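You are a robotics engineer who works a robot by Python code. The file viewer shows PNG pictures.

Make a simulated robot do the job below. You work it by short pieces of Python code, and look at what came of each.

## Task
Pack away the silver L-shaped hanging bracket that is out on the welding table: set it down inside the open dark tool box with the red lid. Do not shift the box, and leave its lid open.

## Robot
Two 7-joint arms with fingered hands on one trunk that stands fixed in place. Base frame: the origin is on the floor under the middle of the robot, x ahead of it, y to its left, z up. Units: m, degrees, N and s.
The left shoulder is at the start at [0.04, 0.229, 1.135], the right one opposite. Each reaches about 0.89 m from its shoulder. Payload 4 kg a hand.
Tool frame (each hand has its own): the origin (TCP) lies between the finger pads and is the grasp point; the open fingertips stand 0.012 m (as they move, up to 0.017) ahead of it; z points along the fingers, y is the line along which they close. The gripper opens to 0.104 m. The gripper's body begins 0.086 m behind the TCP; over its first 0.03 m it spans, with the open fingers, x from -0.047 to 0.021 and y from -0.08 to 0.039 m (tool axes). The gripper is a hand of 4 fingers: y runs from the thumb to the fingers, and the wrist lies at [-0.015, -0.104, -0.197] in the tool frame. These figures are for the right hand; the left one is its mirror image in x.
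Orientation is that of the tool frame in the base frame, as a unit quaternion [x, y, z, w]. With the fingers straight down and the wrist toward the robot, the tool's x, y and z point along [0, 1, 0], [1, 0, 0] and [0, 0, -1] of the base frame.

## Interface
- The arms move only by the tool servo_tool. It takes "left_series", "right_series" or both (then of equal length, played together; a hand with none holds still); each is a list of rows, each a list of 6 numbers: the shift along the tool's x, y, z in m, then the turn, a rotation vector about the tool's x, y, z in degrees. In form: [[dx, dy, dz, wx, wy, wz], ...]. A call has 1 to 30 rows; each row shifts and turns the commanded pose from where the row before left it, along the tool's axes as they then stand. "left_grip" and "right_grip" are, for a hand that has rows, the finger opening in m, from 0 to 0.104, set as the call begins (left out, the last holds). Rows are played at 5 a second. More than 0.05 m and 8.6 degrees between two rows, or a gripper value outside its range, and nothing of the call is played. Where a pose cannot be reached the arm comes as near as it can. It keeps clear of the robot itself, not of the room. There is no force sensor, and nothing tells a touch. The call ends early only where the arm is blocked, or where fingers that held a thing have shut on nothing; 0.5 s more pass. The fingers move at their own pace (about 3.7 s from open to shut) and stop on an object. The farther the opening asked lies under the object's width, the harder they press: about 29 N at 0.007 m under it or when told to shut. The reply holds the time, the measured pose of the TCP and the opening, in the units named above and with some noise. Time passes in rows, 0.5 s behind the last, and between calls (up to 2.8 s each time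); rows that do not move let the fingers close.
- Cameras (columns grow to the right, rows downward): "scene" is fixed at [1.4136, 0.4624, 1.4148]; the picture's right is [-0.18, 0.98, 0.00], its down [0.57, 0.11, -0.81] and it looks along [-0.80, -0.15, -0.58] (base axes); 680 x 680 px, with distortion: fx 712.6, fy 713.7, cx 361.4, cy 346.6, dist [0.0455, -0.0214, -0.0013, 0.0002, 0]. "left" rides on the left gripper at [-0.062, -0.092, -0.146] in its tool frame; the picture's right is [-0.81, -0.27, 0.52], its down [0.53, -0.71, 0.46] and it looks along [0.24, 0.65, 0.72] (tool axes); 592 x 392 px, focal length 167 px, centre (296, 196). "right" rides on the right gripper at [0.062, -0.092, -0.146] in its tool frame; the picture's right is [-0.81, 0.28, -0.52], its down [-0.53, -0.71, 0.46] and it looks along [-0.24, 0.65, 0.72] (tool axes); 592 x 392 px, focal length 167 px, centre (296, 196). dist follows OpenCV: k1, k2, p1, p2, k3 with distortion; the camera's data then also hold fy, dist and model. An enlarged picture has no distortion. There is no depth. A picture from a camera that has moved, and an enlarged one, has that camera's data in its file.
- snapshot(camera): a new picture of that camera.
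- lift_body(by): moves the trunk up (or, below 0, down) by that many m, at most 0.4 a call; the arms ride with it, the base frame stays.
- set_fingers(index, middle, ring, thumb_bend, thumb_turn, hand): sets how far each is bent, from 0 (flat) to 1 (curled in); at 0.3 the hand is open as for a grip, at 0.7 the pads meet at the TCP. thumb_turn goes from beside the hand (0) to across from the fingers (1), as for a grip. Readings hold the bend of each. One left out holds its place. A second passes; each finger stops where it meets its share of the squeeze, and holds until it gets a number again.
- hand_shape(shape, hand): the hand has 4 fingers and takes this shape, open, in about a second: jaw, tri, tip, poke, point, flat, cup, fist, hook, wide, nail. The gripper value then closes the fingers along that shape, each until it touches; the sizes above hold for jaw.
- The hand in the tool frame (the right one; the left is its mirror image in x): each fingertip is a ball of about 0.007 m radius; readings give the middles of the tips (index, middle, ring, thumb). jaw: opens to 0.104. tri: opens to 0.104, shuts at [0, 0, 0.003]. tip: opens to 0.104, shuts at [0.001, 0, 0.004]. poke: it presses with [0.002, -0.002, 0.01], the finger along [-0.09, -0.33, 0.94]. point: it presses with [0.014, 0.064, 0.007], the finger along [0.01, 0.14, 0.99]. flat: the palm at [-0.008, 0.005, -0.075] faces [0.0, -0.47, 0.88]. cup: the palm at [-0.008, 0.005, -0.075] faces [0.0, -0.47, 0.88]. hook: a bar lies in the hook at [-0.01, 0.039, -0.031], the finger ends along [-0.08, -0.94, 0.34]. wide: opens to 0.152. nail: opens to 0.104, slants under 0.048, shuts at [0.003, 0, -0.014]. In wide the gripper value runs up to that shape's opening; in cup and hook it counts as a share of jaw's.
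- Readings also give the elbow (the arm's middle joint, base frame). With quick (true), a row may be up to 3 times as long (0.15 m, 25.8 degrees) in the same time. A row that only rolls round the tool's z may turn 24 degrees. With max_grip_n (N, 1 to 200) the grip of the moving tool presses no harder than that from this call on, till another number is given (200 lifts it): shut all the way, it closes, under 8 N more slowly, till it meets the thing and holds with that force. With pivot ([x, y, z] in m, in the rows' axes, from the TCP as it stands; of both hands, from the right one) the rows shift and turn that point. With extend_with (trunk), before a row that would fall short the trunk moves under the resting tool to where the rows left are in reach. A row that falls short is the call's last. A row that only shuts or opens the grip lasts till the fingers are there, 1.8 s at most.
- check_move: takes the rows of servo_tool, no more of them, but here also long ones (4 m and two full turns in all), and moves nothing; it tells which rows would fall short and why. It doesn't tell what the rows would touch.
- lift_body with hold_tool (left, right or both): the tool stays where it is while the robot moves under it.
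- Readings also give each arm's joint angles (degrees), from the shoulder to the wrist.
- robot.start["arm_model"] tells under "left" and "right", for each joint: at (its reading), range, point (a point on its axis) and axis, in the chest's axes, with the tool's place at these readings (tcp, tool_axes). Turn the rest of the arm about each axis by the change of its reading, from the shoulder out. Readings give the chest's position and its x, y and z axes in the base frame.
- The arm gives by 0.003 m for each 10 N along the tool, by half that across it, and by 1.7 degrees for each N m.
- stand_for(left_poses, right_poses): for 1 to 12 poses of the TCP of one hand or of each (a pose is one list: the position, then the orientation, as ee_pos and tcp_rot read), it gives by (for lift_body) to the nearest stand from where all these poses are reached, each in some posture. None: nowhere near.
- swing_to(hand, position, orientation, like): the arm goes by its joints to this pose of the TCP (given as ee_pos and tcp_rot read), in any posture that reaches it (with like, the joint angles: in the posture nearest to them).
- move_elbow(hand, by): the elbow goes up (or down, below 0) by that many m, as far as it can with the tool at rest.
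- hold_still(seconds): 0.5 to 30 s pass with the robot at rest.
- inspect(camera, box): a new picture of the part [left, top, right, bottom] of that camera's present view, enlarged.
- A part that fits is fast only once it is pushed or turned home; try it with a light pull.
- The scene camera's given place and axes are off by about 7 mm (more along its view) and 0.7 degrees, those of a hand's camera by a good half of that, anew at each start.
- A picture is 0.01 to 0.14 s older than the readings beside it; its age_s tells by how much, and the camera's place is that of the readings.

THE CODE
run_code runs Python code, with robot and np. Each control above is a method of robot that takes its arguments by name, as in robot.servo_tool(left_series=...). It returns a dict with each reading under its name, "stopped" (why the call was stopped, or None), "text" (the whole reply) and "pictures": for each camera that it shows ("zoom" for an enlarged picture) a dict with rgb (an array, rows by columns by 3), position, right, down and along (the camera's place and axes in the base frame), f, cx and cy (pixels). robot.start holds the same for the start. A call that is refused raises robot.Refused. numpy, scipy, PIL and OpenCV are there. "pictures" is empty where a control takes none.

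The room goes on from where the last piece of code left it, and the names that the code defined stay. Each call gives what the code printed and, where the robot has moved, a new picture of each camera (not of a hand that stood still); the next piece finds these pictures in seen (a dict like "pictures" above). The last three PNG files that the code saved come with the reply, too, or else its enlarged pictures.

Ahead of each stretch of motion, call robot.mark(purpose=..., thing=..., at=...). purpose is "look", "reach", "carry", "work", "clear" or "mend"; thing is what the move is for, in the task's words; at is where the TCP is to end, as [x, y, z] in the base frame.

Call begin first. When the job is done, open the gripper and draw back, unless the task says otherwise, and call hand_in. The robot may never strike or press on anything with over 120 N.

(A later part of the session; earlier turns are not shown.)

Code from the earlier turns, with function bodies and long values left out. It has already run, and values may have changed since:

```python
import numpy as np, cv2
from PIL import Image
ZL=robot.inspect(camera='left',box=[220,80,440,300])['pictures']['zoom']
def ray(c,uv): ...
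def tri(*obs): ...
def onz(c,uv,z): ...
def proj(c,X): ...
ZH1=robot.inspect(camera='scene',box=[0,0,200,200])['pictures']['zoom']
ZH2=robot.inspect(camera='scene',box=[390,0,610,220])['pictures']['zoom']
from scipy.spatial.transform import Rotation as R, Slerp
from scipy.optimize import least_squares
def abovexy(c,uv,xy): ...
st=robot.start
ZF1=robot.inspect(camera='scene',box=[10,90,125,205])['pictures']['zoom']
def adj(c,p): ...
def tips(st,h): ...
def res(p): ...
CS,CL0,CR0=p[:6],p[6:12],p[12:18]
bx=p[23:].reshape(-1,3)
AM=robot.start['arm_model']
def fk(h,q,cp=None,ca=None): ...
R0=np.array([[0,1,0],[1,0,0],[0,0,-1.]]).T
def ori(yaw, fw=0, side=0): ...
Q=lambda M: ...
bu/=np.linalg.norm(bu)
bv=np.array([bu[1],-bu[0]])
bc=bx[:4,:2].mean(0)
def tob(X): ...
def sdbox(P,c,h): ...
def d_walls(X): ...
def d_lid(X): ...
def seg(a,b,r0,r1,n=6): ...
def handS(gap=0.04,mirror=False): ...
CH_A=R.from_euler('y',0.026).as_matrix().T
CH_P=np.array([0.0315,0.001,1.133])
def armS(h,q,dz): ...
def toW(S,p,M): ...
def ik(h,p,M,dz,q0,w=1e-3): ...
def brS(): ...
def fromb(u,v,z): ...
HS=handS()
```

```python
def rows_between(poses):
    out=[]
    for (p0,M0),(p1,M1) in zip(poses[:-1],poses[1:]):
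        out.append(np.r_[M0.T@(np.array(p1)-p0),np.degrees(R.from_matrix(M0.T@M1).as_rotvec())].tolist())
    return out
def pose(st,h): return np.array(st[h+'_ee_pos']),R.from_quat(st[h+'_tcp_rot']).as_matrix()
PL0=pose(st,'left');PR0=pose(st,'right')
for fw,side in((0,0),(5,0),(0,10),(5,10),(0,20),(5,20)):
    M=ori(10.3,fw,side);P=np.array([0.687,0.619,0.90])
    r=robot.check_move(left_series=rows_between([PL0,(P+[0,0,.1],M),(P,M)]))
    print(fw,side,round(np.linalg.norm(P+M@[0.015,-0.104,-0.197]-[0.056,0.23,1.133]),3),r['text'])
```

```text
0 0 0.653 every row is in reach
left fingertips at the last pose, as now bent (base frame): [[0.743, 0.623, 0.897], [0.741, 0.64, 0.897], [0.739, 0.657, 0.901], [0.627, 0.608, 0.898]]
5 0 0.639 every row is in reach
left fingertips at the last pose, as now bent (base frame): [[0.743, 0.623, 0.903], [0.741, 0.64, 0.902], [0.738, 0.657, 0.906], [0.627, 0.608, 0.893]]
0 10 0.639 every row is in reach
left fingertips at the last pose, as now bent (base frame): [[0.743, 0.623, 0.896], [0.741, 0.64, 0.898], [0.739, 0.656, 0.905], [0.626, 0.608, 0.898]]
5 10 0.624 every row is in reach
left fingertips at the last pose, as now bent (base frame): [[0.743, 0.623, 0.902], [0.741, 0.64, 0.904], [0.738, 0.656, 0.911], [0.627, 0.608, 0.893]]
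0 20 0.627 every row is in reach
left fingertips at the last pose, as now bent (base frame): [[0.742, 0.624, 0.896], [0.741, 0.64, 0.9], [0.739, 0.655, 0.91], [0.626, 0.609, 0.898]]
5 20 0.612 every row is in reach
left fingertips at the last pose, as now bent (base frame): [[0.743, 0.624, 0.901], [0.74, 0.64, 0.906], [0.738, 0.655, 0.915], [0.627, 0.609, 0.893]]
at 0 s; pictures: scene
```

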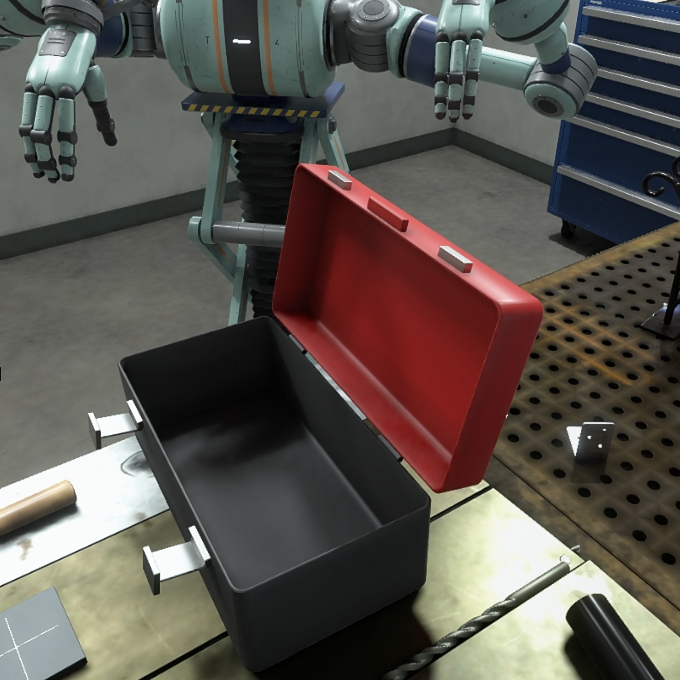

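```python
fw,side=4,8
Mg=ori(10.3,fw,side);Pg=np.array([0.687,0.619,0.805])
def mind(A,B): return (np.linalg.norm(A[:,None,:3]-B[None,:,:3],axis=2)-A[:,None,3]-B[None,:,3]).min()
for dz in (0,-0.05,-0.1):
    RS=np.vstack([armS('right',st['right_joint angles'],dz)[0],toW(handS(0.104,True),PR0[0]+[0,0,dz],PR0[1])])
    qg,e=ik('left',Pg,Mg,dz,np.array(st['left_joint angles']));print(dz,'grasp',qg.round(),round(e,4),armS('left',qg,dz)[1][3])
    for yaw,u,v in((20,-0.1,0.04),(25,-0.1,0.035),(25,-0.11,0.035),(25,-0.09,0.035)):
        M=ori(yaw,fw,side);P=fromb(u,v,0.81);o=np.array([0,0,-dz])
        r=robot.check_move(left_series=rows_between([PL0,(Pg+o,Mg),(np.array([0.55,0.42,1.15])+o,Mg),(P+[-.03,-.02,.15]+o,M),(P+o,M)]))
        q,e=ik('left',P,M,dz,qg);A,pts=armS('left',q,dz);S=toW(HS,P,M)
        print('  ',yaw,u,v,P.round(3),q.round(),round(e,4),'d',np.linalg.norm(pts[5]-pts[1]).round(3),'elb',pts[3].round(2),'lid',(d_lid(A[:,:3])-A[:,3]).min().round(3),'wall',(d_walls(S[:,:3])-S[:,3]).min().round(3),'right',mind(np.vstack([A,S]),RS).round(3),r['text'].split('\n')[0][:200])
```

```text
0 grasp [ 57.  46. -34.  39.  51. -48. -10.] 0.0 [0.281  0.4642 1.0143]
   20 -0.1 0.04 [0.788 0.136 0.81 ] [ 71.  -2. -55.  27.  14. -64.  51.] 0.0 d 0.656 elb [0.39 0.19 1.04] lid 0.016 wall 0.022 right 0.089 left hand would fall short: row 4 (row 4: the arm is stretched; short by 0.017 m and 0.0 degrees; the last pose is in reach with the trunk moved by -0.05 m; with extend_with the robot looks for a plac
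   25 -0.1 0.035 [0.785 0.14  0.81 ] [ 73.  -4. -57.  23.  14. -66.  56.] 0.0 d 0.659 elb [0.39 0.18 1.04] lid 0.022 wall 0.025 right 0.085 left hand would fall short: row 4 (row 4: the arm is stretched; short by 0.023 m and 0.0 degrees; the last pose is in reach with the trunk moved by -0.05 m; with extend_with the robot looks for a plac
   25 -0.11 0.035 [0.778 0.133 0.81 ] [ 70.  -2. -55.  30.  11. -70.  57.] 0.0 d 0.653 elb [0.38 0.19 1.03] lid 0.023 wall 0.019 right 0.082 left hand would fall short: row 4 (row 4: the arm is stretched; short by 0.007 m and 0.0 degrees; the last pose is in reach with the trunk moved by -0.05 m; with extend_with the robot looks for a plac
   25 -0.09 0.035 [0.793 0.146 0.81 ] [ 76.  -8. -61.  11.  19. -59.  54.] 0.0016 d 0.663 elb [0.39 0.15 1.06] lid 0.027 wall 0.025 right 0.089 left hand would fall short: row 4 (row 4: the arm is stretched; short by 0.045 m and 0.0 degrees; the last pose is in reach with the trunk moved by -0.15 m; with extend_with the robot looks for a plac
-0.05 grasp [ 60.  48. -33.  45.  50. -55.  -7.] 0.0 [0.2763 0.4755 0.9794]
   20 -0.1 0.04 [0.788 0.136 0.81 ] [ 73.   0. -53.  35.  14. -72.  49.] 0.0 d 0.648 elb [0.39 0.21 1.  ] lid 0.008 wall 0.022 right 0.058 every row is in reach
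   25 -0.1 0.035 [0.785 0.14  0.81 ] [ 74.  -1. -54.  32.  13. -74.  54.] 0.0 d 0.651 elb [0.39 0.2  1.  ] lid 0.012 wall 0.025 right 0.053 every row is in reach
   25 -0.11 0.035 [0.778 0.133 0.81 ] [ 72.   0. -54.  37.  12. -77.  55.] 0.0 d 0.645 elb [0.39 0.21 0.99] lid 0.016 wall 0.019 right 0.049 every row is in reach
   25 -0.09 0.035 [0.793 0.146 0.81 ] [ 76.  -3. -55.  26.  15. -70.  52.] 0.0 d 0.657 elb [0.39 0.19 1.01] lid 0.01 wall 0.025 right 0.058 left hand would fall short: row 4 (row 4: the arm is stretched; short by 0.02 m and 0.0 degrees; the last pose is in reach with the trunk moved by -0.1 m; with extend_with the robot looks for a place 
-0.1 grasp [ 64.  50. -33.  47.  49. -60.  -6.] 0.0 [0.2775 0.4815 0.9478]
   20 -0.1 0.04 [0.788 0.136 0.81 ] [ 76.   1. -52.  38.  16. -77.  47.] 0.0 d 0.643 elb [0.39 0.21 0.97] lid 0.003 wall 0.022 right 0.033 every row is in reach
   25 -0.1 0.035 [0.785 0.14  0.81 ] [ 77.   0. -53.  36.  15. -79.  52.] 0.0 d 0.646 elb [0.4  0.21 0.97] lid 0.007 wall 0.025 right 0.034 every row is in reach
   25 -0.11 0.035 [0.778 0.133 0.81 ] [ 76.   1. -53.  40.  14. -82.  53.] 0.0 d 0.64 elb [0.39 0.21 0.96] lid 0.011 wall 0.019 right 0.029 every row is in reach
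   25 -0.09 0.035 [0.793 0.146 0.81 ] [ 79.  -1. -54.  31.  16. -76.  50.] 0.0 d 0.652 elb [0.4  0.2  0.98] lid 0.004 wall 0.025 right 0.04 left hand would fall short: row 4 (row 4: the arm is stretched; short by 0.009 m and 0.0 degrees; the last pose is in reach with the trunk moved by -0.05 m; with extend_with the robot looks for a plac
at 0 s; pictures: scene
```

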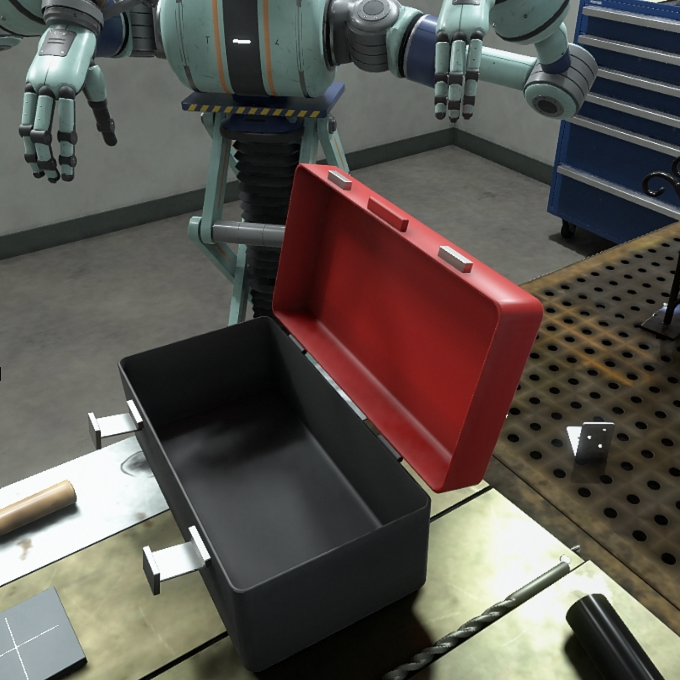

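```python
from scipy.optimize import minimize
qref=np.array([72,0,-54,37,12,-77,55.])
def clear(x,fw,side,dz):
    yaw,u,v=x[0]*10,x[1]/100,x[2]/100
    M=ori(yaw,fw,side);P=fromb(u,v,0.81);W=P+M@[0.015,-0.104,-0.197];d=np.linalg.norm(W-[0.056,0.23,1.133+dz])
    q,e=ik('left',P,M,dz,qref);A,pts=armS('left',q,dz);S=toW(HS,P,M)
    B=toW(brS(),P-[0,0,.04],R.from_euler('z',yaw,degrees=True).as_matrix())
    return d,(d_lid(A[:,:3])-A[:,3]).min(),(d_walls(S[:,:3])-S[:,3]).min(),d_walls(B[:,:3]).min()
for dz in (0,-0.05):
  for fw,side in((0,0),(0,8),(0,15),(4,8),(4,15),(8,8),(0,22)):
    def f(x):
        c=clear(x,fw,side,dz);return -min(c[1:])+5*max(0,c[0]-0.649)
    s=minimize(f,[2.5,-11,3.5],method='Nelder-Mead',options=dict(maxfev=120,initial_simplex=[[2.5,-11,3.5],[1.5,-11,3.5],[2.5,-13,3.5],[2.5,-11,5]]))
    print(dz,fw,side,s.x.round(2),np.round(clear(s.x,fw,side,dz),3),'grasp d',np.linalg.norm(Pg+ori(10.3,fw,side)@[0.015,-0.104,-0.197]-[0.056,0.23,1.133+dz]).round(3))
```

```text
0 0 0 [  4.05 -11.9    2.4 ] [0.649 0.017 0.019 0.017] grasp d 0.665
0 0 8 [  2.51 -11.82   2.35] [0.649 0.015 0.017 0.015] grasp d 0.654
0 0 15 [  1.49 -11.45   2.1 ] [0.649 0.016 0.016 0.019] grasp d 0.645
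0 4 8 [  2.73 -11.02   2.47] [0.649 0.019 0.019 0.023] grasp d 0.643
0 4 15 [  2.89 -10.73  -0.13] [0.649 0.02  0.02  0.026] grasp d 0.635
0 8 8 [ 2.17 -9.94  3.76] [0.649 0.017 0.017 0.034] grasp d 0.634
0 0 22 [  1.45 -10.77   0.17] [0.649 0.017 0.017 0.026] grasp d 0.638
-0.05 0 0 [  4.09 -11.86   3.28] [0.649 0.018 0.019 0.018] grasp d 0.657
-0.05 0 8 [  2.69 -11.76   2.99] [0.649 0.016 0.018 0.016] grasp d 0.645
-0.05 0 15 [  1.73 -11.4    2.63] [0.649 0.017 0.017 0.019] grasp d 0.637
-0.05 4 8 [  3.69 -11.02   1.59] [0.649 0.021 0.021 0.025] grasp d 0.634
-0.05 4 15 [  2.22 -10.57   2.3 ] [0.649 0.02  0.02  0.028] grasp d 0.626
-0.05 8 8 [ 2.23 -9.84  4.71] [0.649 0.017 0.017 0.034] grasp d 0.624
-0.05 0 22 [  1.28 -10.69   1.53] [0.649 0.018 0.018 0.027] grasp d 0.629
at 0 s; pictures: none, as the robot has not moved
```

```python
from scipy.interpolate import CubicSpline, PchipInterpolator
def path(way,step=0.04,n=None):
    P=np.array([w[0] for w in way]);s=np.r_[0,np.cumsum(np.linalg.norm(np.diff(P,axis=0),axis=1)+1e-6)]
    cs=CubicSpline(s,P,bc_type='natural');sl=Slerp(s,R.from_matrix([w[1] for w in way]))
    if n is None:n=int(np.ceil(s[-1]/step))+2
    v=np.minimum(1,np.minimum(np.arange(n)+1,n-np.arange(n))/3.);t=np.r_[0,np.cumsum(v)];t=np.clip(t/t[-1]*s[-1],0,s[-1])
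    return [(cs(x),sl(x).as_matrix()) for x in t]
RACK=np.vstack([seg((0.345,0.77,0.76),(0.345,0.77,1.02),.05,.05),seg((0.33,0.70,1.0),(0.40,0.80,1.0),.04,.04)])
def audit(ps,q,dz=0,gap=0.05,RSx=None):
    RS=RSx if RSx is not None else np.vstack([armS('right',st['right_joint angles'],dz)[0],toW(handS(0.104,True),PR0[0]+[0,0,dz],PR0[1])])
    for P,M in ps:
        q,e=ik('left',P,M,dz,np.array(q));A,pts=armS('left',q,dz);S=np.vstack([A,toW(handS(gap),P,M)])
        print(P.round(3),q.round(),'e',round(e,3),'d',np.linalg.norm(pts[5]-pts[1]).round(3),'lid',(d_lid(S[:,:3])-S[:,3]).min().round(3),'wall',(d_walls(S[:,:3])-S[:,3]).min().round(3),'rack',mind(S,RACK).round(3),'right',mind(S,RS).round(3))
fw,side=4,10
Mg=ori(10.3,fw,side);Ppre=np.array([0.677,0.615,0.865])
ps=path([PL0,(np.array([0.60,0.545,0.995]),ori(8,3,8)),(Ppre,Mg)])
audit(ps,st['left_joint angles'])
rows=rows_between(ps);c=robot.check_move(left_series=rows);print(c['text'])
if c['text'].startswith('every row'):
    robot.mark(purpose='reach',thing='silver L-shaped hanging bracket',at=Pg.tolist())
    r1=robot.servo_tool(left_series=rows,left_grip=0.05);print(r1['text'])
```

```text
[0.437 0.394 1.136] [  61.   70.  -12.  120.   79. -109.   34.] e 0.0 d 0.386 lid 0.14 wall 0.341 rack 0.127 right 0.302
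[0.445 0.402 1.13 ] [  59.   70.  -12.  118.   77. -108.   32.] e 0.0 d 0.391 lid 0.139 wall 0.337 rack 0.128 right 0.303
[0.463 0.418 1.118] [  57.   70.  -13.  116.   74. -105.   29.] e 0.0 d 0.403 lid 0.135 wall 0.33 rack 0.128 right 0.305
[0.489 0.442 1.1  ] [  54.   70.  -15.  112.   70. -100.   25.] e 0.0 d 0.422 lid 0.13 wall 0.32 rack 0.127 right 0.31
[0.514 0.466 1.081] [ 53.  70. -16. 107.  66. -96.  22.] e 0.0 d 0.443 lid 0.126 wall 0.31 rack 0.124 right 0.318
[0.538 0.488 1.06 ] [ 52.  68. -18. 102.  62. -92.  18.] e 0.0 d 0.464 lid 0.125 wall 0.3 rack 0.12 right 0.329
[0.562 0.51  1.038] [ 52.  66. -20.  97.  58. -88.  15.] e 0.0 d 0.485 lid 0.127 wall 0.291 rack 0.117 right 0.344
[0.584 0.531 1.014] [ 51.  64. -22.  91.  54. -84.  13.] e 0.0 d 0.506 lid 0.129 wall 0.282 rack 0.11 right 0.358
[0.605 0.55  0.988] [ 51.  62. -24.  85.  51. -80.  10.] e 0.0 d 0.527 lid 0.121 wall 0.273 rack 0.097 right 0.358
[0.625 0.567 0.959] [ 51.  60. -25.  79.  49. -75.   7.] e 0.0 d 0.549 lid 0.116 wall 0.262 rack 0.086 right 0.358
[0.643 0.584 0.929] [ 52.  57. -26.  71.  47. -70.   4.] e 0.0 d 0.572 lid 0.122 wall 0.253 rack 0.079 right 0.358
[0.66  0.6   0.897] [ 53.  53. -27.  63.  46. -64.   1.] e 0.0 d 0.595 lid 0.125 wall 0.247 rack 0.078 right 0.358
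[0.671 0.61  0.876] [ 54.  51. -28.  56.  45. -60.  -2.] e 0.0 d 0.611 lid 0.119 wall 0.245 rack 0.08 right 0.358
[0.677 0.615 0.865] [ 55.  49. -29.  52.  45. -58.  -4.] e 0.0 d 0.619 lid 0.118 wall 0.245 rack 0.083 right 0.358
every row is in reach
left fingertips at the last pose, as now bent (base frame): [[0.733, 0.62, 0.866], [0.73, 0.637, 0.868], [0.728, 0.653, 0.875], [0.617, 0.605, 0.859]]
t: 3.2
left_ee_pos: [0.675, 0.6154, 0.8646]
left_tcp_rot: [0.636, 0.766, 0.082, -0.046]
left_finger_gap: 0.0494
left_shape: jaw
left_bend: [0.51, 0.51, 0.51, 0.51, 1.0]
left_fingertips: [[-0.0057, 0.0324, 0.0039], [0.0116, 0.0324, 0.004], [0.0269, 0.033, -0.0001], [0.0002, -0.0324, 0.0028]]
left_joint angles: [56.9, 51.0, -33.6, 52.1, 47.6, -56.9, -2.8]
left_elbow: [0.2444, 0.4838, 1.0286]
right_ee_pos: [0.6415, -0.023, 1.1073]
right_tcp_rot: [0.707, 0.707, 0.0, 0.001]
right_finger_gap: 0.1036
right_shape: jaw
right_bend: [0.3, 0.3, 0.3, 0.3, 0.97]
right_fingertips: [[0.0056, 0.0575, 0.0026], [-0.0114, 0.0589, 0.0036], [-0.0283, 0.0591, 0.0003], [-0.0003, -0.0584, 0.0018]]
right_joint angles: [102.0, 16.8, -77.3, 80.2, -115.1, 90.3, -119.5]
right_elbow: [0.3686, -0.2993, 1.212]
left joints allow a turn about the tool's z of: [20.0, -70.0]
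trunk travel left (down, up): [-0.34, 0.166]
chest position: [0.0149, 0.0006, 1.1333]
chest axes: [[0.9999, 0.0003, -0.0137], [-0.0003, 1.0, -0.0001], [0.0137, 0.0001, 0.9999]]
at 3 s; pictures: scene, left
```

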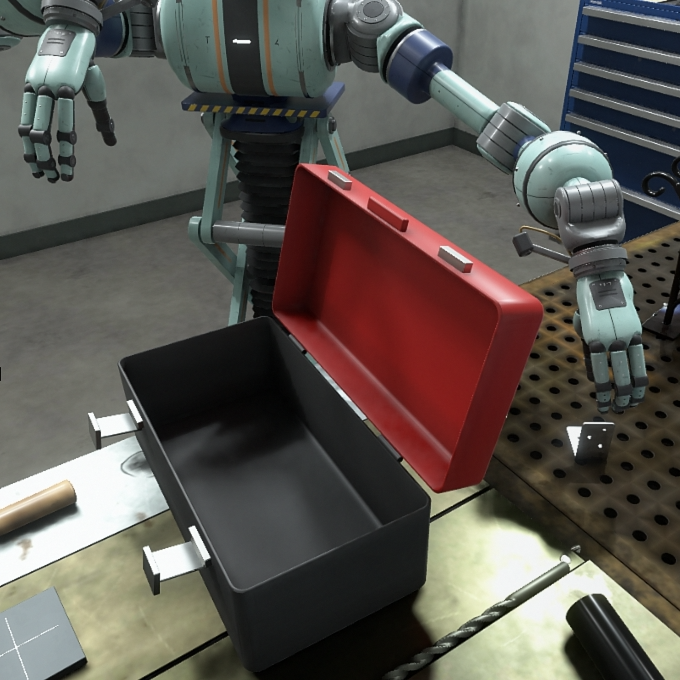

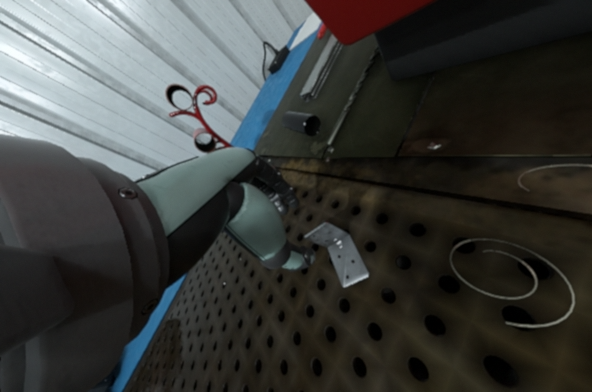

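```python
ZB=robot.inspect(camera='left',box=[260,190,410,300])['pictures']['zoom']
ZA=robot.inspect(camera='scene',box=[460,80,680,300])['pictures']['zoom']
ZC=robot.inspect(camera='scene',box=[520,320,680,480])['pictures']['zoom']
Bp=np.array([0.6877,0.6225,0.76]);Bw=toW(brS(),Bp,R.from_euler('z',10.3,degrees=True).as_matrix())
def over(Z,C,S,name):
    im=Z['rgb'].copy();c=adj(Z,C)
    for s in S:
        uv=proj(c,s[:3]);rr=max(2,int(s[3]*c['f']/((s[:3]-c['position'])@c['along'])))
        cv2.circle(im,(int(uv[0]),int(uv[1])),rr,(255,255,0),1)
    Image.fromarray(im).save(name)
T=np.c_[np.array(tips(r1,'left')),np.full(4,.007)]
over(ZB,CL0,np.vstack([Bw,T]),'a.png')
A,pts=armS('left',r1['left_joint angles'],0)
print(fk('left',r1['left_joint angles'],CH_P,CH_A)[1],pts)
over(ZA,CS,np.vstack([A[[6,13,16,20]],toW(HS,*pose(r1,'left'))[-6:]]),'b.png')
over(ZC,CS,np.vstack([Bw,T]),'c.png')
```

```text
[0.6765 0.6165 0.8651] [[0.0561 0.1589 1.1331]
 [0.0561 0.2299 1.1331]
 [0.1101 0.3102 1.0969]
 [0.2612 0.487  1.0262]
 [0.3562 0.5325 1.0237]
 [0.5641 0.5761 1.0542]
 [0.5981 0.5901 1.0134]]
at 3 s; pictures: a.png, b.png, c.png
```

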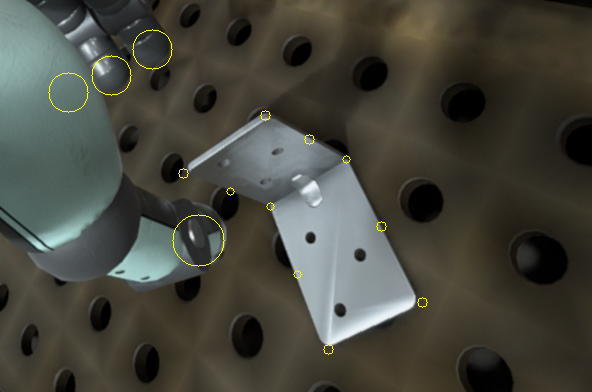

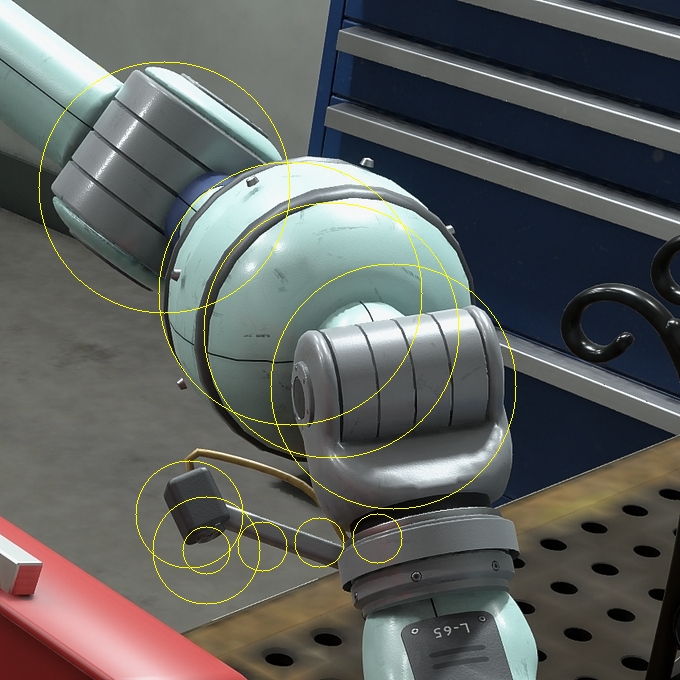

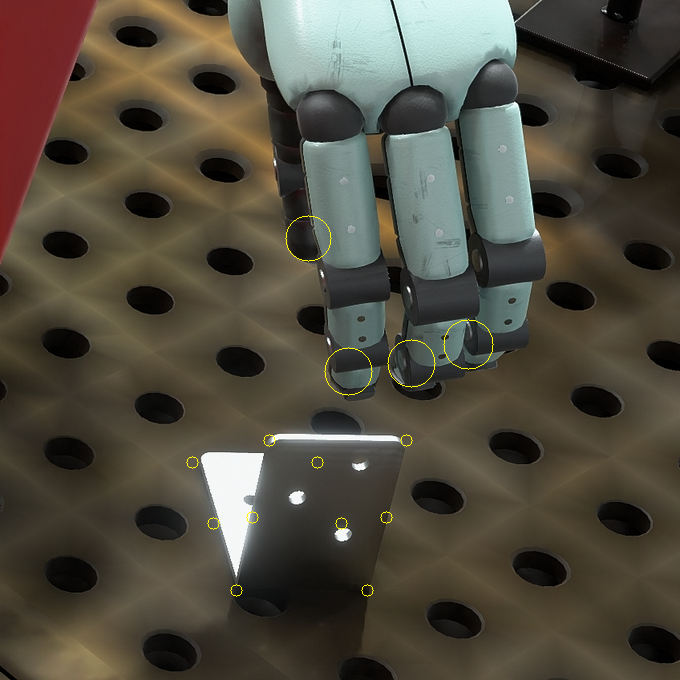

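```python
def rings(Z,C,pts,RR,name):
    im=Z['rgb'].copy();c=adj(Z,C);ax=pts[4]-pts[5];ax/=np.linalg.norm(ax);e1=np.cross(ax,[0,0,1]);e1/=np.linalg.norm(e1);e2=np.cross(ax,e1)
    for (d,r),col in zip(RR,[(255,0,0),(255,255,0),(0,255,0),(0,128,255),(255,0,255)]):
        uv=np.array([proj(c,pts[5]+d*ax+r*(np.cos(a)*e1+np.sin(a)*e2)) for a in np.linspace(0,6.283,60)]).astype(np.int32)
        cv2.polylines(im,[uv],True,col,1)
    Image.fromarray(im).save(name)
RR=[(0.045,0.025),(0.095,0.06),(0.12,0.064),(0.15,0.056)]
rings(ZA,CS,armS('left',r1['left_joint angles'],0)[1],RR,'a.png')
rings(ZH2,CS,armS('left',st['left_joint angles'],0)[1],RR,'b.png')
rings(ZH1,CS,armS('right',st['right_joint angles'],0)[1],RR,'c.png')
```

```text
at 3 s; pictures: a.png, b.png, c.png
```

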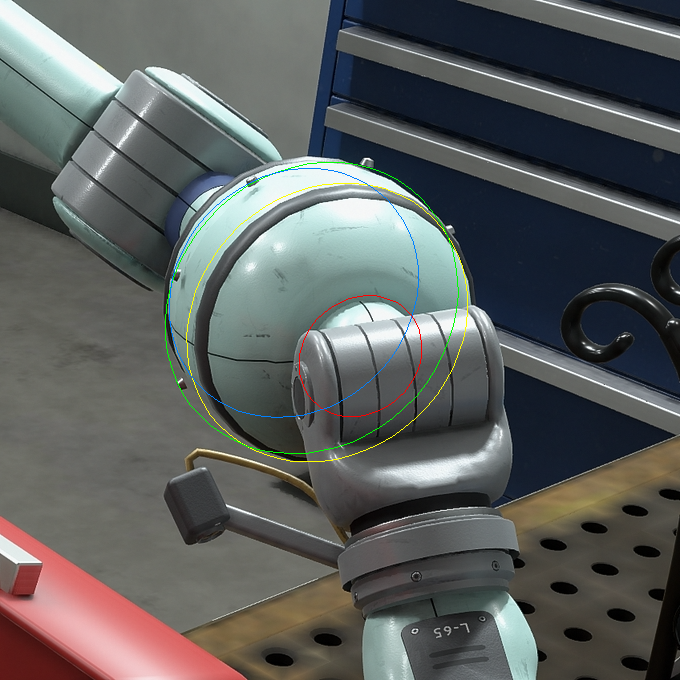

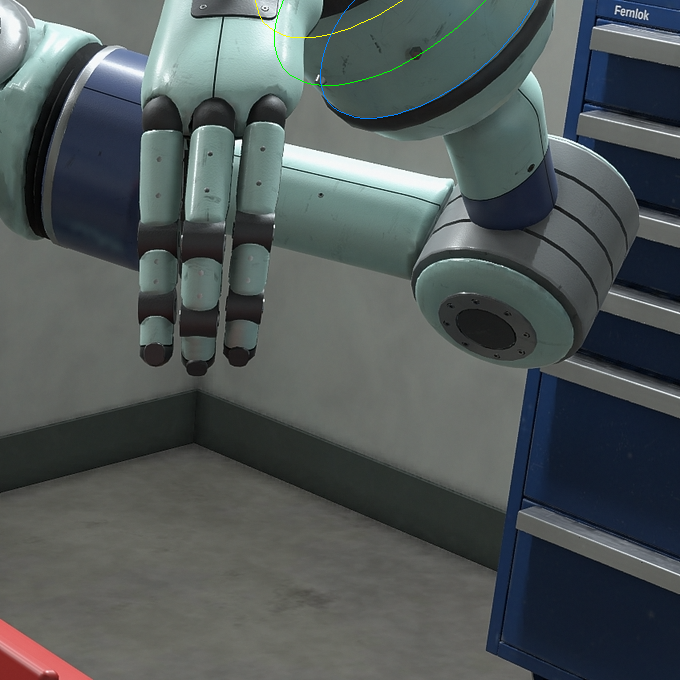

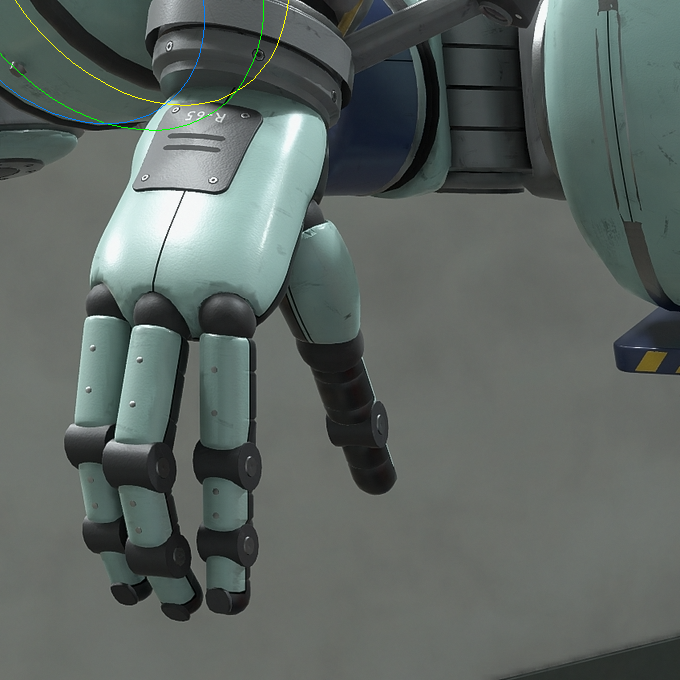

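```python
def onplane(c,uv,p0,n):
    p,d=ray(c,uv);return p+d*((p0-p)@n)/(d@n)
for Z,uv in((ZF1,(594,296)),(ZF1,(562,208)),(ZF1,(517,75)),(ZH1,(322,280)),(ZH1,(312,220))):
    print([(PR0[1].T@(onplane(adj(Z,CS),uv,PR0[0]+PR0[1][:,0]*x,PR0[1][:,0])-PR0[0])).round(3) for x in(0,0.005)])
def armS(h,q,dz):
    pts,tcp,T=fk(h,q,CH_P+[0,0,dz],CH_A);ax=pts[4]-pts[5];ax/=np.linalg.norm(ax);W=pts[5]
    return np.vstack([seg(pts[1],pts[3],.05,.035),seg(pts[3],pts[3],.06,.06,1),seg(pts[3],W+.2*ax,.03,.03,3),seg(W+.125*ax,W+.112*ax,.065,.065,2),seg(W+.07*ax,W,.03,.03,3),seg(W,W,.046,.046,1)]),pts
def handS(gap=0.04,mirror=False):
    g=gap/2+0.007;W=np.array((0.015,-0.104,-0.197));d=np.array([0,.62,.785]);e=np.array([0,.785,-.62])
    L=[seg(W,W+.04*d,.045,.036,3)]
    L+=[np.array([np.r_[W+s*d+0.029*(np.cos(a)*e+np.sin(a)*np.array([1,0,0])),.007] for s in(.06,.075) for a in np.linspace(0,6.28,17)[:-1]])]
    for x,xt in((-0.007,-0.006),(0.014,0.011),(0.034,0.027)):
        L+=[seg((x*.7+.004,-0.04,-0.12),(x,0.012,-0.08),.018,.015),seg((x,0.02,-0.075),(x,0.03+g*.5,-0.035),.011,.011),seg((x,0.03+g*.5,-0.035),(xt,g,0.003),.011,.008)]
    L+=[seg((-0.003,-0.035,-0.1),(-0.003,-0.025-g*.4,-0.05),.018,.014),seg((-0.003,-0.025-g*.4,-0.05),(0,-g,0.003),.012,.008),seg((-0.064,-0.098,-0.153),(-0.066,-0.102,-0.158),.018,.018,2),seg((-0.062,-0.092,-0.146),(-0.02,-0.07,-0.15),.007,.007,4)]
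    S=np.vstack(L)
    if mirror:S[:,0]*=-1
    return S
HS=handS(0.03)
qref=np.array([72,0,-57,37,14,-77,55.])
for dz in (0,-0.05):
  for fw,side in((0,10),(4,10),(4,16),(8,5),(8,12),(8,20),(12,10)):
    def f(x):
        c=clear(x,fw,side,dz);return -min(c[1:])+5*max(0,c[0]-0.649)
    s=minimize(f,[2.5,-11,3.5],method='Nelder-Mead',options=dict(maxfev=150,initial_simplex=[[2.5,-11,3.5],[3.5,-11,3.5],[2.5,-13,3.5],[2.5,-11,5]]))
    print(dz,fw,side,s.x.round(2),np.round(clear(s.x,fw,side,dz),3))
```

```text
[array([-0.   , -0.058,  0.   ]), array([ 0.005, -0.049, -0.003])]
[array([-0.   , -0.052, -0.02 ]), array([ 0.005, -0.044, -0.023])]
[array([-0.   , -0.046, -0.05 ]), array([ 0.005, -0.037, -0.052])]
[array([ 0.   , -0.05 , -0.072]), array([ 0.005, -0.041, -0.075])]
[array([ 0.   , -0.051, -0.092]), array([ 0.005, -0.043, -0.094])]
0 0 10 [  1.38 -12.38   4.  ] [0.649 0.01  0.015 0.01 ]
0 4 10 [  3.17 -11.58   1.39] [0.649 0.017 0.019 0.018]
0 4 16 [  2.98 -11.4   -0.19] [0.649 0.018 0.018 0.02 ]
0 8 5 [  4.66 -11.19   0.01] [0.648 0.021 0.02  0.023]
0 8 12 [  4.05 -11.17  -1.37] [0.645 0.018 0.018 0.025]
0 8 20 [  2.98 -10.82  -1.34] [0.646 0.021 0.014 0.026]
0 12 10 [  3.15 -10.66   1.86] [0.645 0.024 0.013 0.028]
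-0.05 0 10 [  3.27 -12.12   1.61] [0.649 0.013 0.02  0.013]
-0.05 4 10 [  3.24 -11.54   2.27] [0.649 0.019 0.019 0.019]
-0.05 4 16 [  2.59 -11.18   1.65] [0.649 0.019 0.019 0.022]
-0.05 8 5 [  4.68 -11.2    1.08] [0.648 0.023 0.02  0.023]
-0.05 8 12 [  2.48 -10.74   3.74] [0.649 0.022 0.018 0.026]
-0.05 8 20 [  1.47 -10.44   2.51] [0.639 0.014 0.014 0.029]
-0.05 12 10 [  2.42 -10.66   5.3 ] [0.649 0.029 0.013 0.027]
at 3 s; pictures: none, as the robot has not moved
```

```python
fw,side=6,8
Mg=ori(10.3,fw,side);Pg=np.array([0.6862,0.6222,0.805])
cmd=ps[-1]
ps=path([cmd,(np.array([0.6845,0.621,0.835]),ori(10.3,5.5,8.5)),(Pg,Mg)],n=5)
rows=rows_between(ps);c=robot.check_move(left_series=rows);print(c['text'])
if c['text'].startswith('every row'):
    robot.mark(purpose='reach',thing='silver L-shaped hanging bracket',at=Pg.tolist())
    r2=robot.servo_tool(left_series=rows,left_grip=0.036);print(r2['left_ee_pos'],r2['stopped'])
    if r2['stopped'] is None and np.linalg.norm(np.array(r2['left_ee_pos'])-Pg)<0.005:
        r3=robot.servo_tool(left_series=[[0]*6],left_grip=0.0,max_grip_n=22);print(r3['text'])
        ZB=robot.inspect(camera='left',box=[230,180,380,290])['pictures']['zoom']
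        ZC=robot.inspect(camera='scene',box=[520,340,670,490])['pictures']['zoom']
```

```text
every row is in reach
left fingertips at the last pose, as now bent (base frame): [[0.717, 0.623, 0.804], [0.713, 0.639, 0.806], [0.711, 0.654, 0.813], [0.652, 0.617, 0.799]]
[0.6847, 0.6223, 0.8053] None
t: 7.2
left_ee_pos: [0.6848, 0.6221, 0.8051]
left_tcp_rot: [0.636, 0.767, 0.082, -0.021]
left_finger_gap: 0.0
left_shape: jaw
left_bend: [0.7, 0.71, 0.71, 0.7, 1.0]
left_fingertips: [[-0.0053, 0.0061, 0.0045], [0.011, 0.0041, 0.0029], [0.0277, 0.0044, 0.0001], [0.0012, -0.0018, 0.0027]]
left_joint angles: [54.7, 46.7, -31.6, 41.5, 50.7, -46.9, -9.4]
left_elbow: [0.254, 0.4702, 1.0145]
right_ee_pos: [0.6416, -0.023, 1.1072]
right_tcp_rot: [0.707, 0.707, 0.0, 0.001]
right_finger_gap: 0.1036
right_shape: jaw
right_bend: [0.3, 0.3, 0.3, 0.3, 0.97]
right_fingertips: [[0.0056, 0.0575, 0.0026], [-0.0114, 0.0589, 0.0036], [-0.0283, 0.0591, 0.0003], [-0.0003, -0.0584, 0.0018]]
right_joint angles: [102.0, 16.7, -77.3, 80.1, -115.1, 90.3, -119.5]
right_elbow: [0.3686, -0.2993, 1.212]
left joints allow a turn about the tool's z of: [0.0, -60.0]
trunk travel left (down, up): [-0.34, 0.166]
chest position: [0.015, 0.0006, 1.1333]
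chest axes: [[0.9999, 0.0001, -0.0138], [-0.0001, 1.0, 0.0], [0.0138, 0.0, 0.9999]]
at 7 s; pictures: scene, left, 061_zoom.png, 062_zoom.png
```

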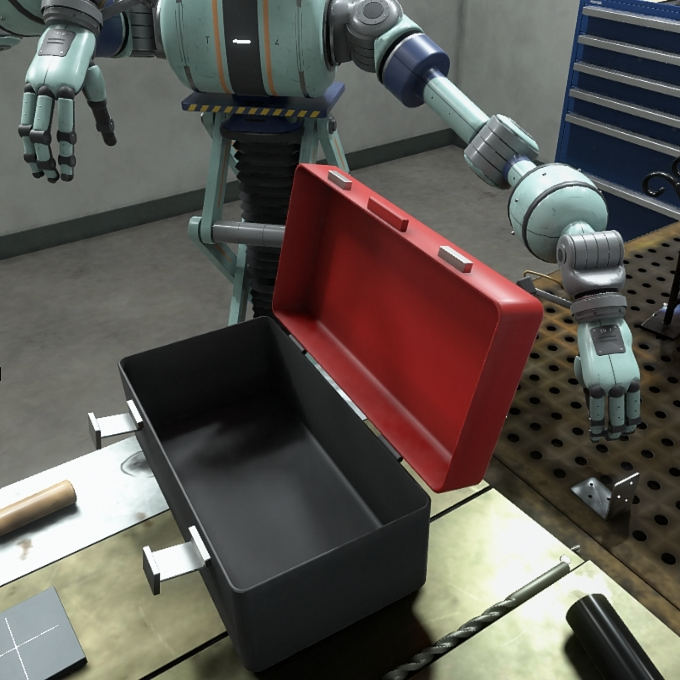

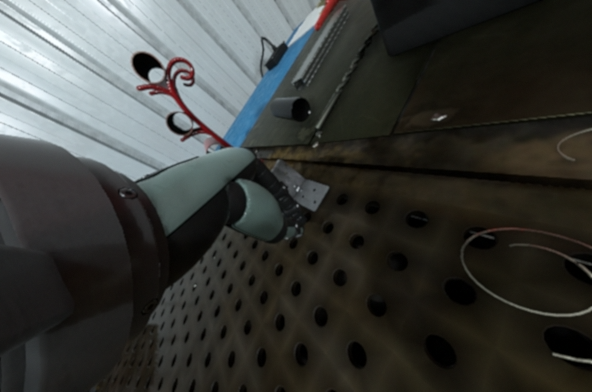

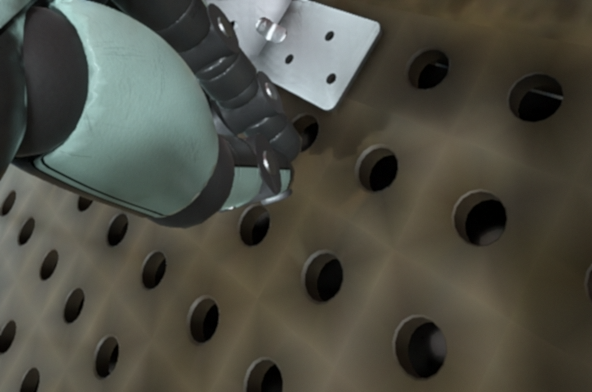

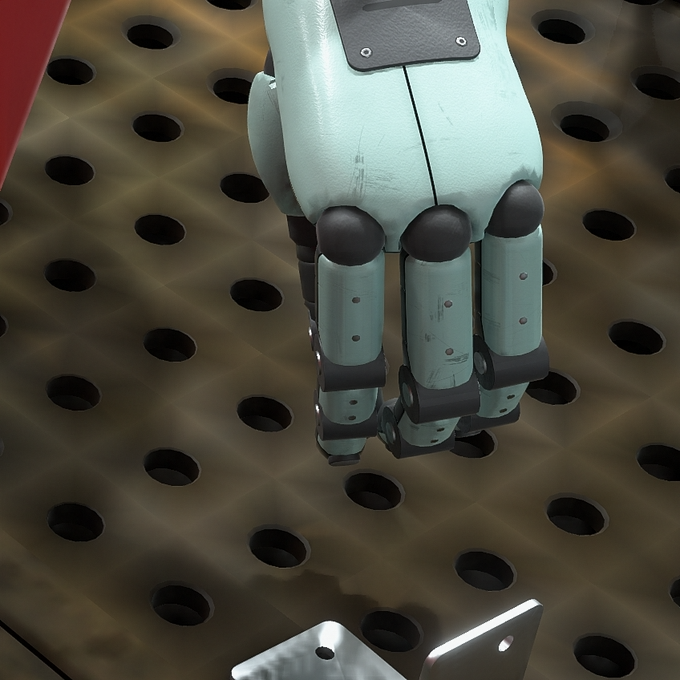

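```python
print(r2['text']);print(r2['pictures'].keys(),r3['pictures'].keys())
def crop(p,b,s): return np.array(Image.fromarray(p['rgb']).crop(b).resize(((b[2]-b[0])*s,(b[3]-b[1])*s),Image.BICUBIC))
ims=[]
for r in (r2,r3):
    row=[crop(r['pictures'][k],b,4) for k,b in(('scene',(540,385,680,525)),('left',(240,150,380,290))) if k in r['pictures']]
    if row: ims.append(np.hstack(row))
if ims: Image.fromarray(np.vstack(ims)).save('a.png')
Z2=robot.inspect(camera='scene',box=[550,435,664,549])['pictures']['zoom']
ZB=robot.inspect(camera='left',box=[245,140,365,230])['pictures']['zoom']
Image.fromarray(Z2['rgb']).save('b.png');Image.fromarray(ZB['rgb']).save('c.png')
```

```text
t: 5.3
left_ee_pos: [0.6847, 0.6223, 0.8053]
left_tcp_rot: [0.636, 0.767, 0.082, -0.021]
left_finger_gap: 0.0355
left_shape: jaw
left_bend: [0.56, 0.56, 0.56, 0.57, 1.0]
left_fingertips: [[-0.0065, 0.0252, 0.0045], [0.0108, 0.025, 0.0041], [0.0267, 0.025, -0.0001], [0.0002, -0.0252, 0.0036]]
left_joint angles: [54.7, 46.7, -31.6, 41.5, 50.7, -46.9, -9.5]
left_elbow: [0.259, 0.4695, 1.0144]
right_ee_pos: [0.6416, -0.023, 1.1072]
right_tcp_rot: [0.707, 0.707, 0.0, 0.001]
right_finger_gap: 0.1036
right_shape: jaw
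right_bend: [0.3, 0.3, 0.3, 0.3, 0.97]
right_fingertips: [[0.0056, 0.0575, 0.0026], [-0.0114, 0.0589, 0.0036], [-0.0283, 0.0591, 0.0003], [-0.0003, -0.0584, 0.0018]]
right_joint angles: [102.0, 16.7, -77.3, 80.1, -115.1, 90.3, -119.5]
right_elbow: [0.3686, -0.2993, 1.212]
left joints allow a turn about the tool's z of: [0.0, -60.0]
trunk travel left (down, up): [-0.34, 0.166]
chest position: [0.0149, 0.0006, 1.1333]
chest axes: [[0.9999, 0.0002, -0.0137], [-0.0002, 1.0, -0.0001], [0.0137, 0.0001, 0.9999]]
dict_keys([]) dict_keys([])
at 7 s; pictures: b.png, c.png
```

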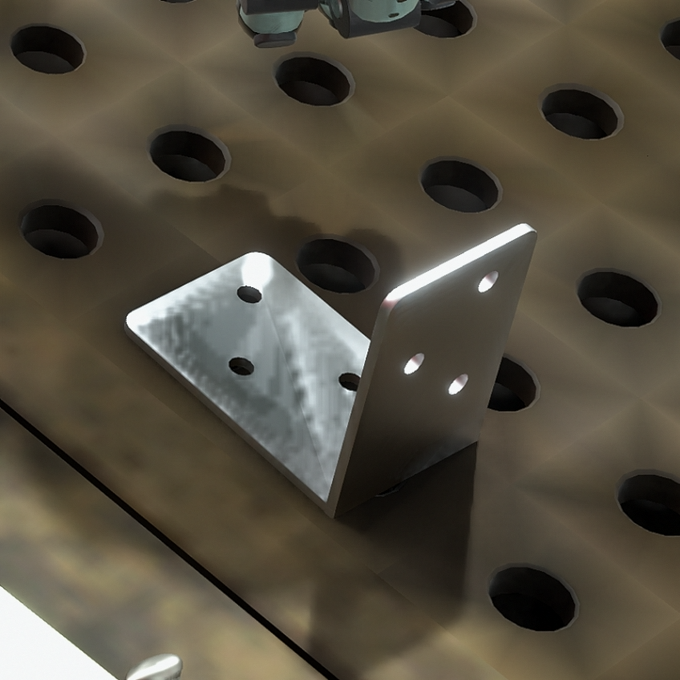

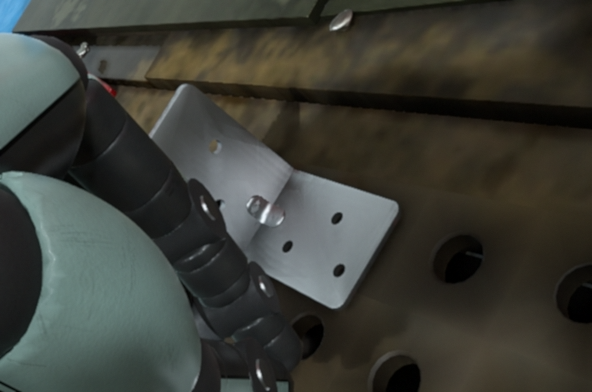

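```python
Z=adj(Z2,CS);a=onz(Z,(335,518),.76);b=onz(Z,(478,442),.76);print(a,b,onz(Z,(120,322),.763),onz(Z,(258,247),.763))
print(tri((Z,(385,298)),(adj(ZB,CL0),(186,81))),tri((Z,(120,322)),(adj(ZB,CL0),(402,202))),tri((Z,(258,247)),(adj(ZB,CL0),(339,312))))
yb=np.degrees(np.arctan2(-(b-a)[0],(b-a)[1]));print(yb);Bp=(a+b)/2
d=a-onz(Z,(120,322),.763);print(np.degrees(np.arctan2(d[1],d[0])))
for dz in(0,-0.1,-0.2):
  for fw in (15,20,25,30,35,40,45):
    print(dz,fw,[np.linalg.norm(Bp+[0,0,.042]+ori(yb,fw,s)@[0.015,-0.104,-0.197]-[0.056,0.23,1.133+dz]).round(3) for s in(-20,-10,0,10)])
```

```text
[0.7925 0.6321 0.76  ] [0.7669 0.662  0.76  ] [0.7492 0.5926 0.763 ] [0.722  0.6221 0.763 ]
(array([0.7928, 0.6296, 0.8204]), [0.0006889149174478103, 0.0006889149174479946]) (array([0.7499, 0.5915, 0.7633]), [0.0010163667978147976, 0.0010163667978148726]) (array([0.7228, 0.6211, 0.7632]), [0.0008755071114809924, 0.0008755071114810055])
40.5211217195271
42.432397222202724
0 15 [np.float64(0.702), np.float64(0.701), np.float64(0.704), np.float64(0.712)]
0 20 [np.float64(0.694), np.float64(0.692), np.float64(0.695), np.float64(0.702)]
0 25 [np.float64(0.688), np.float64(0.685), np.float64(0.687), np.float64(0.695)]
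0 30 [np.float64(0.684), np.float64(0.68), np.float64(0.681), np.float64(0.69)]
0 35 [np.float64(0.682), np.float64(0.676), np.float64(0.678), np.float64(0.686)]
0 40 [np.float64(0.681), np.float64(0.676), np.float64(0.677), np.float64(0.685)]
0 45 [np.float64(0.683), np.float64(0.677), np.float64(0.678), np.float64(0.686)]
-0.1 15 [np.float64(0.683), np.float64(0.683), np.float64(0.687), np.float64(0.695)]
-0.1 20 [np.float64(0.673), np.float64(0.672), np.float64(0.675), np.float64(0.683)]
-0.1 25 [np.float64(0.664), np.float64(0.662), np.float64(0.665), np.float64(0.674)]
-0.1 30 [np.float64(0.657), np.float64(0.654), np.float64(0.657), np.float64(0.666)]
-0.1 35 [np.float64(0.653), np.float64(0.649), np.float64(0.651), np.float64(0.659)]
-0.1 40 [np.float64(0.65), np.float64(0.645), np.float64(0.647), np.float64(0.656)]
-0.1 45 [np.float64(0.649), np.float64(0.644), np.float64(0.645), np.float64(0.654)]
-0.2 15 [np.float64(0.678), np.float64(0.68), np.float64(0.685), np.float64(0.692)]
-0.2 20 [np.float64(0.666), np.float64(0.666), np.float64(0.671), np.float64(0.679)]
-0.2 25 [np.float64(0.655), np.float64(0.654), np.float64(0.658), np.float64(0.667)]
-0.2 30 [np.float64(0.646), np.float64(0.644), np.float64(0.648), np.float64(0.656)]
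-0.2 35 [np.float64(0.638), np.float64(0.636), np.float64(0.639), np.float64(0.647)]
-0.2 40 [np.float64(0.633), np.float64(0.629), np.float64(0.632), np.float64(0.641)]
-0.2 45 [np.float64(0.629), np.float64(0.625), np.float64(0.627), np.float64(0.636)]
at 7 s; pictures: none, as the robot has not moved
```

```python
yb=41.5;nb=np.array([np.cos(np.radians(yb)),np.sin(np.radians(yb)),0]);lb=np.array([-nb[1],nb[0],0])
Bp=np.array([0.780,0.6465,0.76]);DZ=-0.13
cmd=ps[-1]
Mh=ori(yb,28,0);Ph=Bp+0.014*nb+0.001*lb+[0,0,0.049]-Mh@[0,0.0345,0.004]
print(Ph,'thumb',Ph+Mh@[0,-0.0345,0.003])
way=[cmd,(np.array([0.70,0.622,0.845]),ori(20,13,5)),(Ph+[-0.006,-0.003,0.052],ori(39,27,0)),(Ph+[0,0,0.032],Mh)]
ps2=path(way,n=11)
BR=np.array([np.r_[Bp-0.0015*nb+y*lb+[0,0,z],0.0015] for y in np.linspace(-.02,.02,11) for z in np.linspace(0,.0585,13)])
q=ik('left',*cmd,DZ,np.array(r3['left_joint angles']))[0]
audit(ps2+[(Ph,Mh)],q,DZ,0.055)
print([mind(toW(handS(0.055),*p_),BR).round(3) for p_ in ps2+[(Ph+[0,0,.016],Mh),(Ph,Mh)]])
o=np.array([0,0,-DZ])
print(robot.check_move(left_series=rows_between([cmd]+[(p_+o,M) for p_,M in ps2+[(Ph,Mh)]]))['text'])
c=adj(seen['left'],CL0);print('swarf',[onz(c,uv,.76) for uv in((462,250),(520,228),(540,315),(560,150))])
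RS=toW(handS(0.104,True),PR0[0]+[0,0,DZ],PR0[1]);print('right hand to box',(d_walls(RS[:,:3])-RS[:,3]).min())
for uv in((285,157),(213,150)): print([tob(onz(adj(ZL,CL0),uv,z)).round(3) for z in(0.96,0.97,0.98)])
```

```text
[0.7656 0.6351 0.7963] thumb [0.7438 0.6158 0.7775]
[0.686 0.622 0.805] [ 64.  51. -32.  51.  49. -62.  -6.] e 0.0 d 0.623 lid 0.135 wall 0.247 rack 0.085 right 0.358
[0.687 0.622 0.81 ] [ 64.  51. -32.  52.  48. -62.  -4.] e 0.0 d 0.62 lid 0.132 wall 0.247 rack 0.084 right 0.358
[0.688 0.622 0.819] [ 64.  52. -31.  54.  47. -62.  -0.] e 0.0 d 0.616 lid 0.127 wall 0.248 rack 0.083 right 0.358
[0.692 0.621 0.833] [ 63.  52. -31.  56.  44. -62.   5.] e 0.0 d 0.611 lid 0.119 wall 0.249 rack 0.084 right 0.358
[0.699 0.622 0.844] [ 64.  52. -31.  56.  41. -61.   9.] e 0.0 d 0.611 lid 0.11 wall 0.247 rack 0.088 right 0.358
[0.712 0.623 0.853] [ 65.  51. -31.  56.  36. -59.  15.] e 0.0 d 0.611 lid 0.096 wall 0.234 rack 0.098 right 0.358
[0.727 0.626 0.857] [ 66.  49. -32.  54.  30. -56.  21.] e 0.0 d 0.615 lid 0.081 wall 0.219 rack 0.112 right 0.358
[0.743 0.628 0.857] [ 66.  46. -32.  51.  24. -53.  27.] e 0.0 d 0.621 lid 0.067 wall 0.202 rack 0.128 right 0.358
[0.755 0.631 0.852] [ 67.  44. -32.  49.  17. -50.  34.] e 0.0 d 0.627 lid 0.056 wall 0.184 rack 0.144 right 0.358
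[0.763 0.633 0.842] [ 66.  42. -33.  46.  12. -48.  40.] e 0.0 d 0.632 lid 0.051 wall 0.171 rack 0.156 right 0.358
[0.765 0.634 0.833] [ 66.  41. -33.  44.  10. -47.  42.] e 0.0 d 0.634 lid 0.052 wall 0.166 rack 0.162 right 0.358
[0.766 0.635 0.828] [ 66.  41. -33.  44.   9. -47.  43.] e 0.0 d 0.635 lid 0.054 wall 0.163 rack 0.164 right 0.358
[0.766 0.635 0.796] [ 64.  40. -33.  42.   7. -43.  46.] e 0.0 d 0.639 lid 0.076 wall 0.161 rack 0.172 right 0.358
[np.float64(0.037), np.float64(0.039), np.float64(0.041), np.float64(0.042), np.float64(0.043), np.float64(0.042), np.float64(0.041), np.float64(0.04), np.float64(0.037), np.float64(0.029), np.float64(0.022), np.float64(0.018), np.float64(0.007), np.float64(0.004)]
every row is in reach
left fingertips at the last pose, as now bent (base frame): [[0.773, 0.635, 0.926], [0.76, 0.646, 0.926], [0.748, 0.657, 0.929], [0.762, 0.635, 0.923]]
swarf [array([0.6336, 0.508 , 0.76  ]), array([0.6376, 0.4749, 0.76  ]), array([0.5939, 0.4967, 0.76  ]), array([0.6768, 0.4287, 0.76  ])]
right hand to box 0.09466762261464637
[array([[-0.066, -0.203,  0.96 ]]), array([[-0.074, -0.209,  0.97 ]]), array([[-0.081, -0.215,  0.98 ]])]
[array([[ 0.086, -0.204,  0.96 ]]), array([[ 0.073, -0.21 ,  0.97 ]]), array([[ 0.061, -0.216,  0.98 ]])]
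at 7 s; pictures: scene
```

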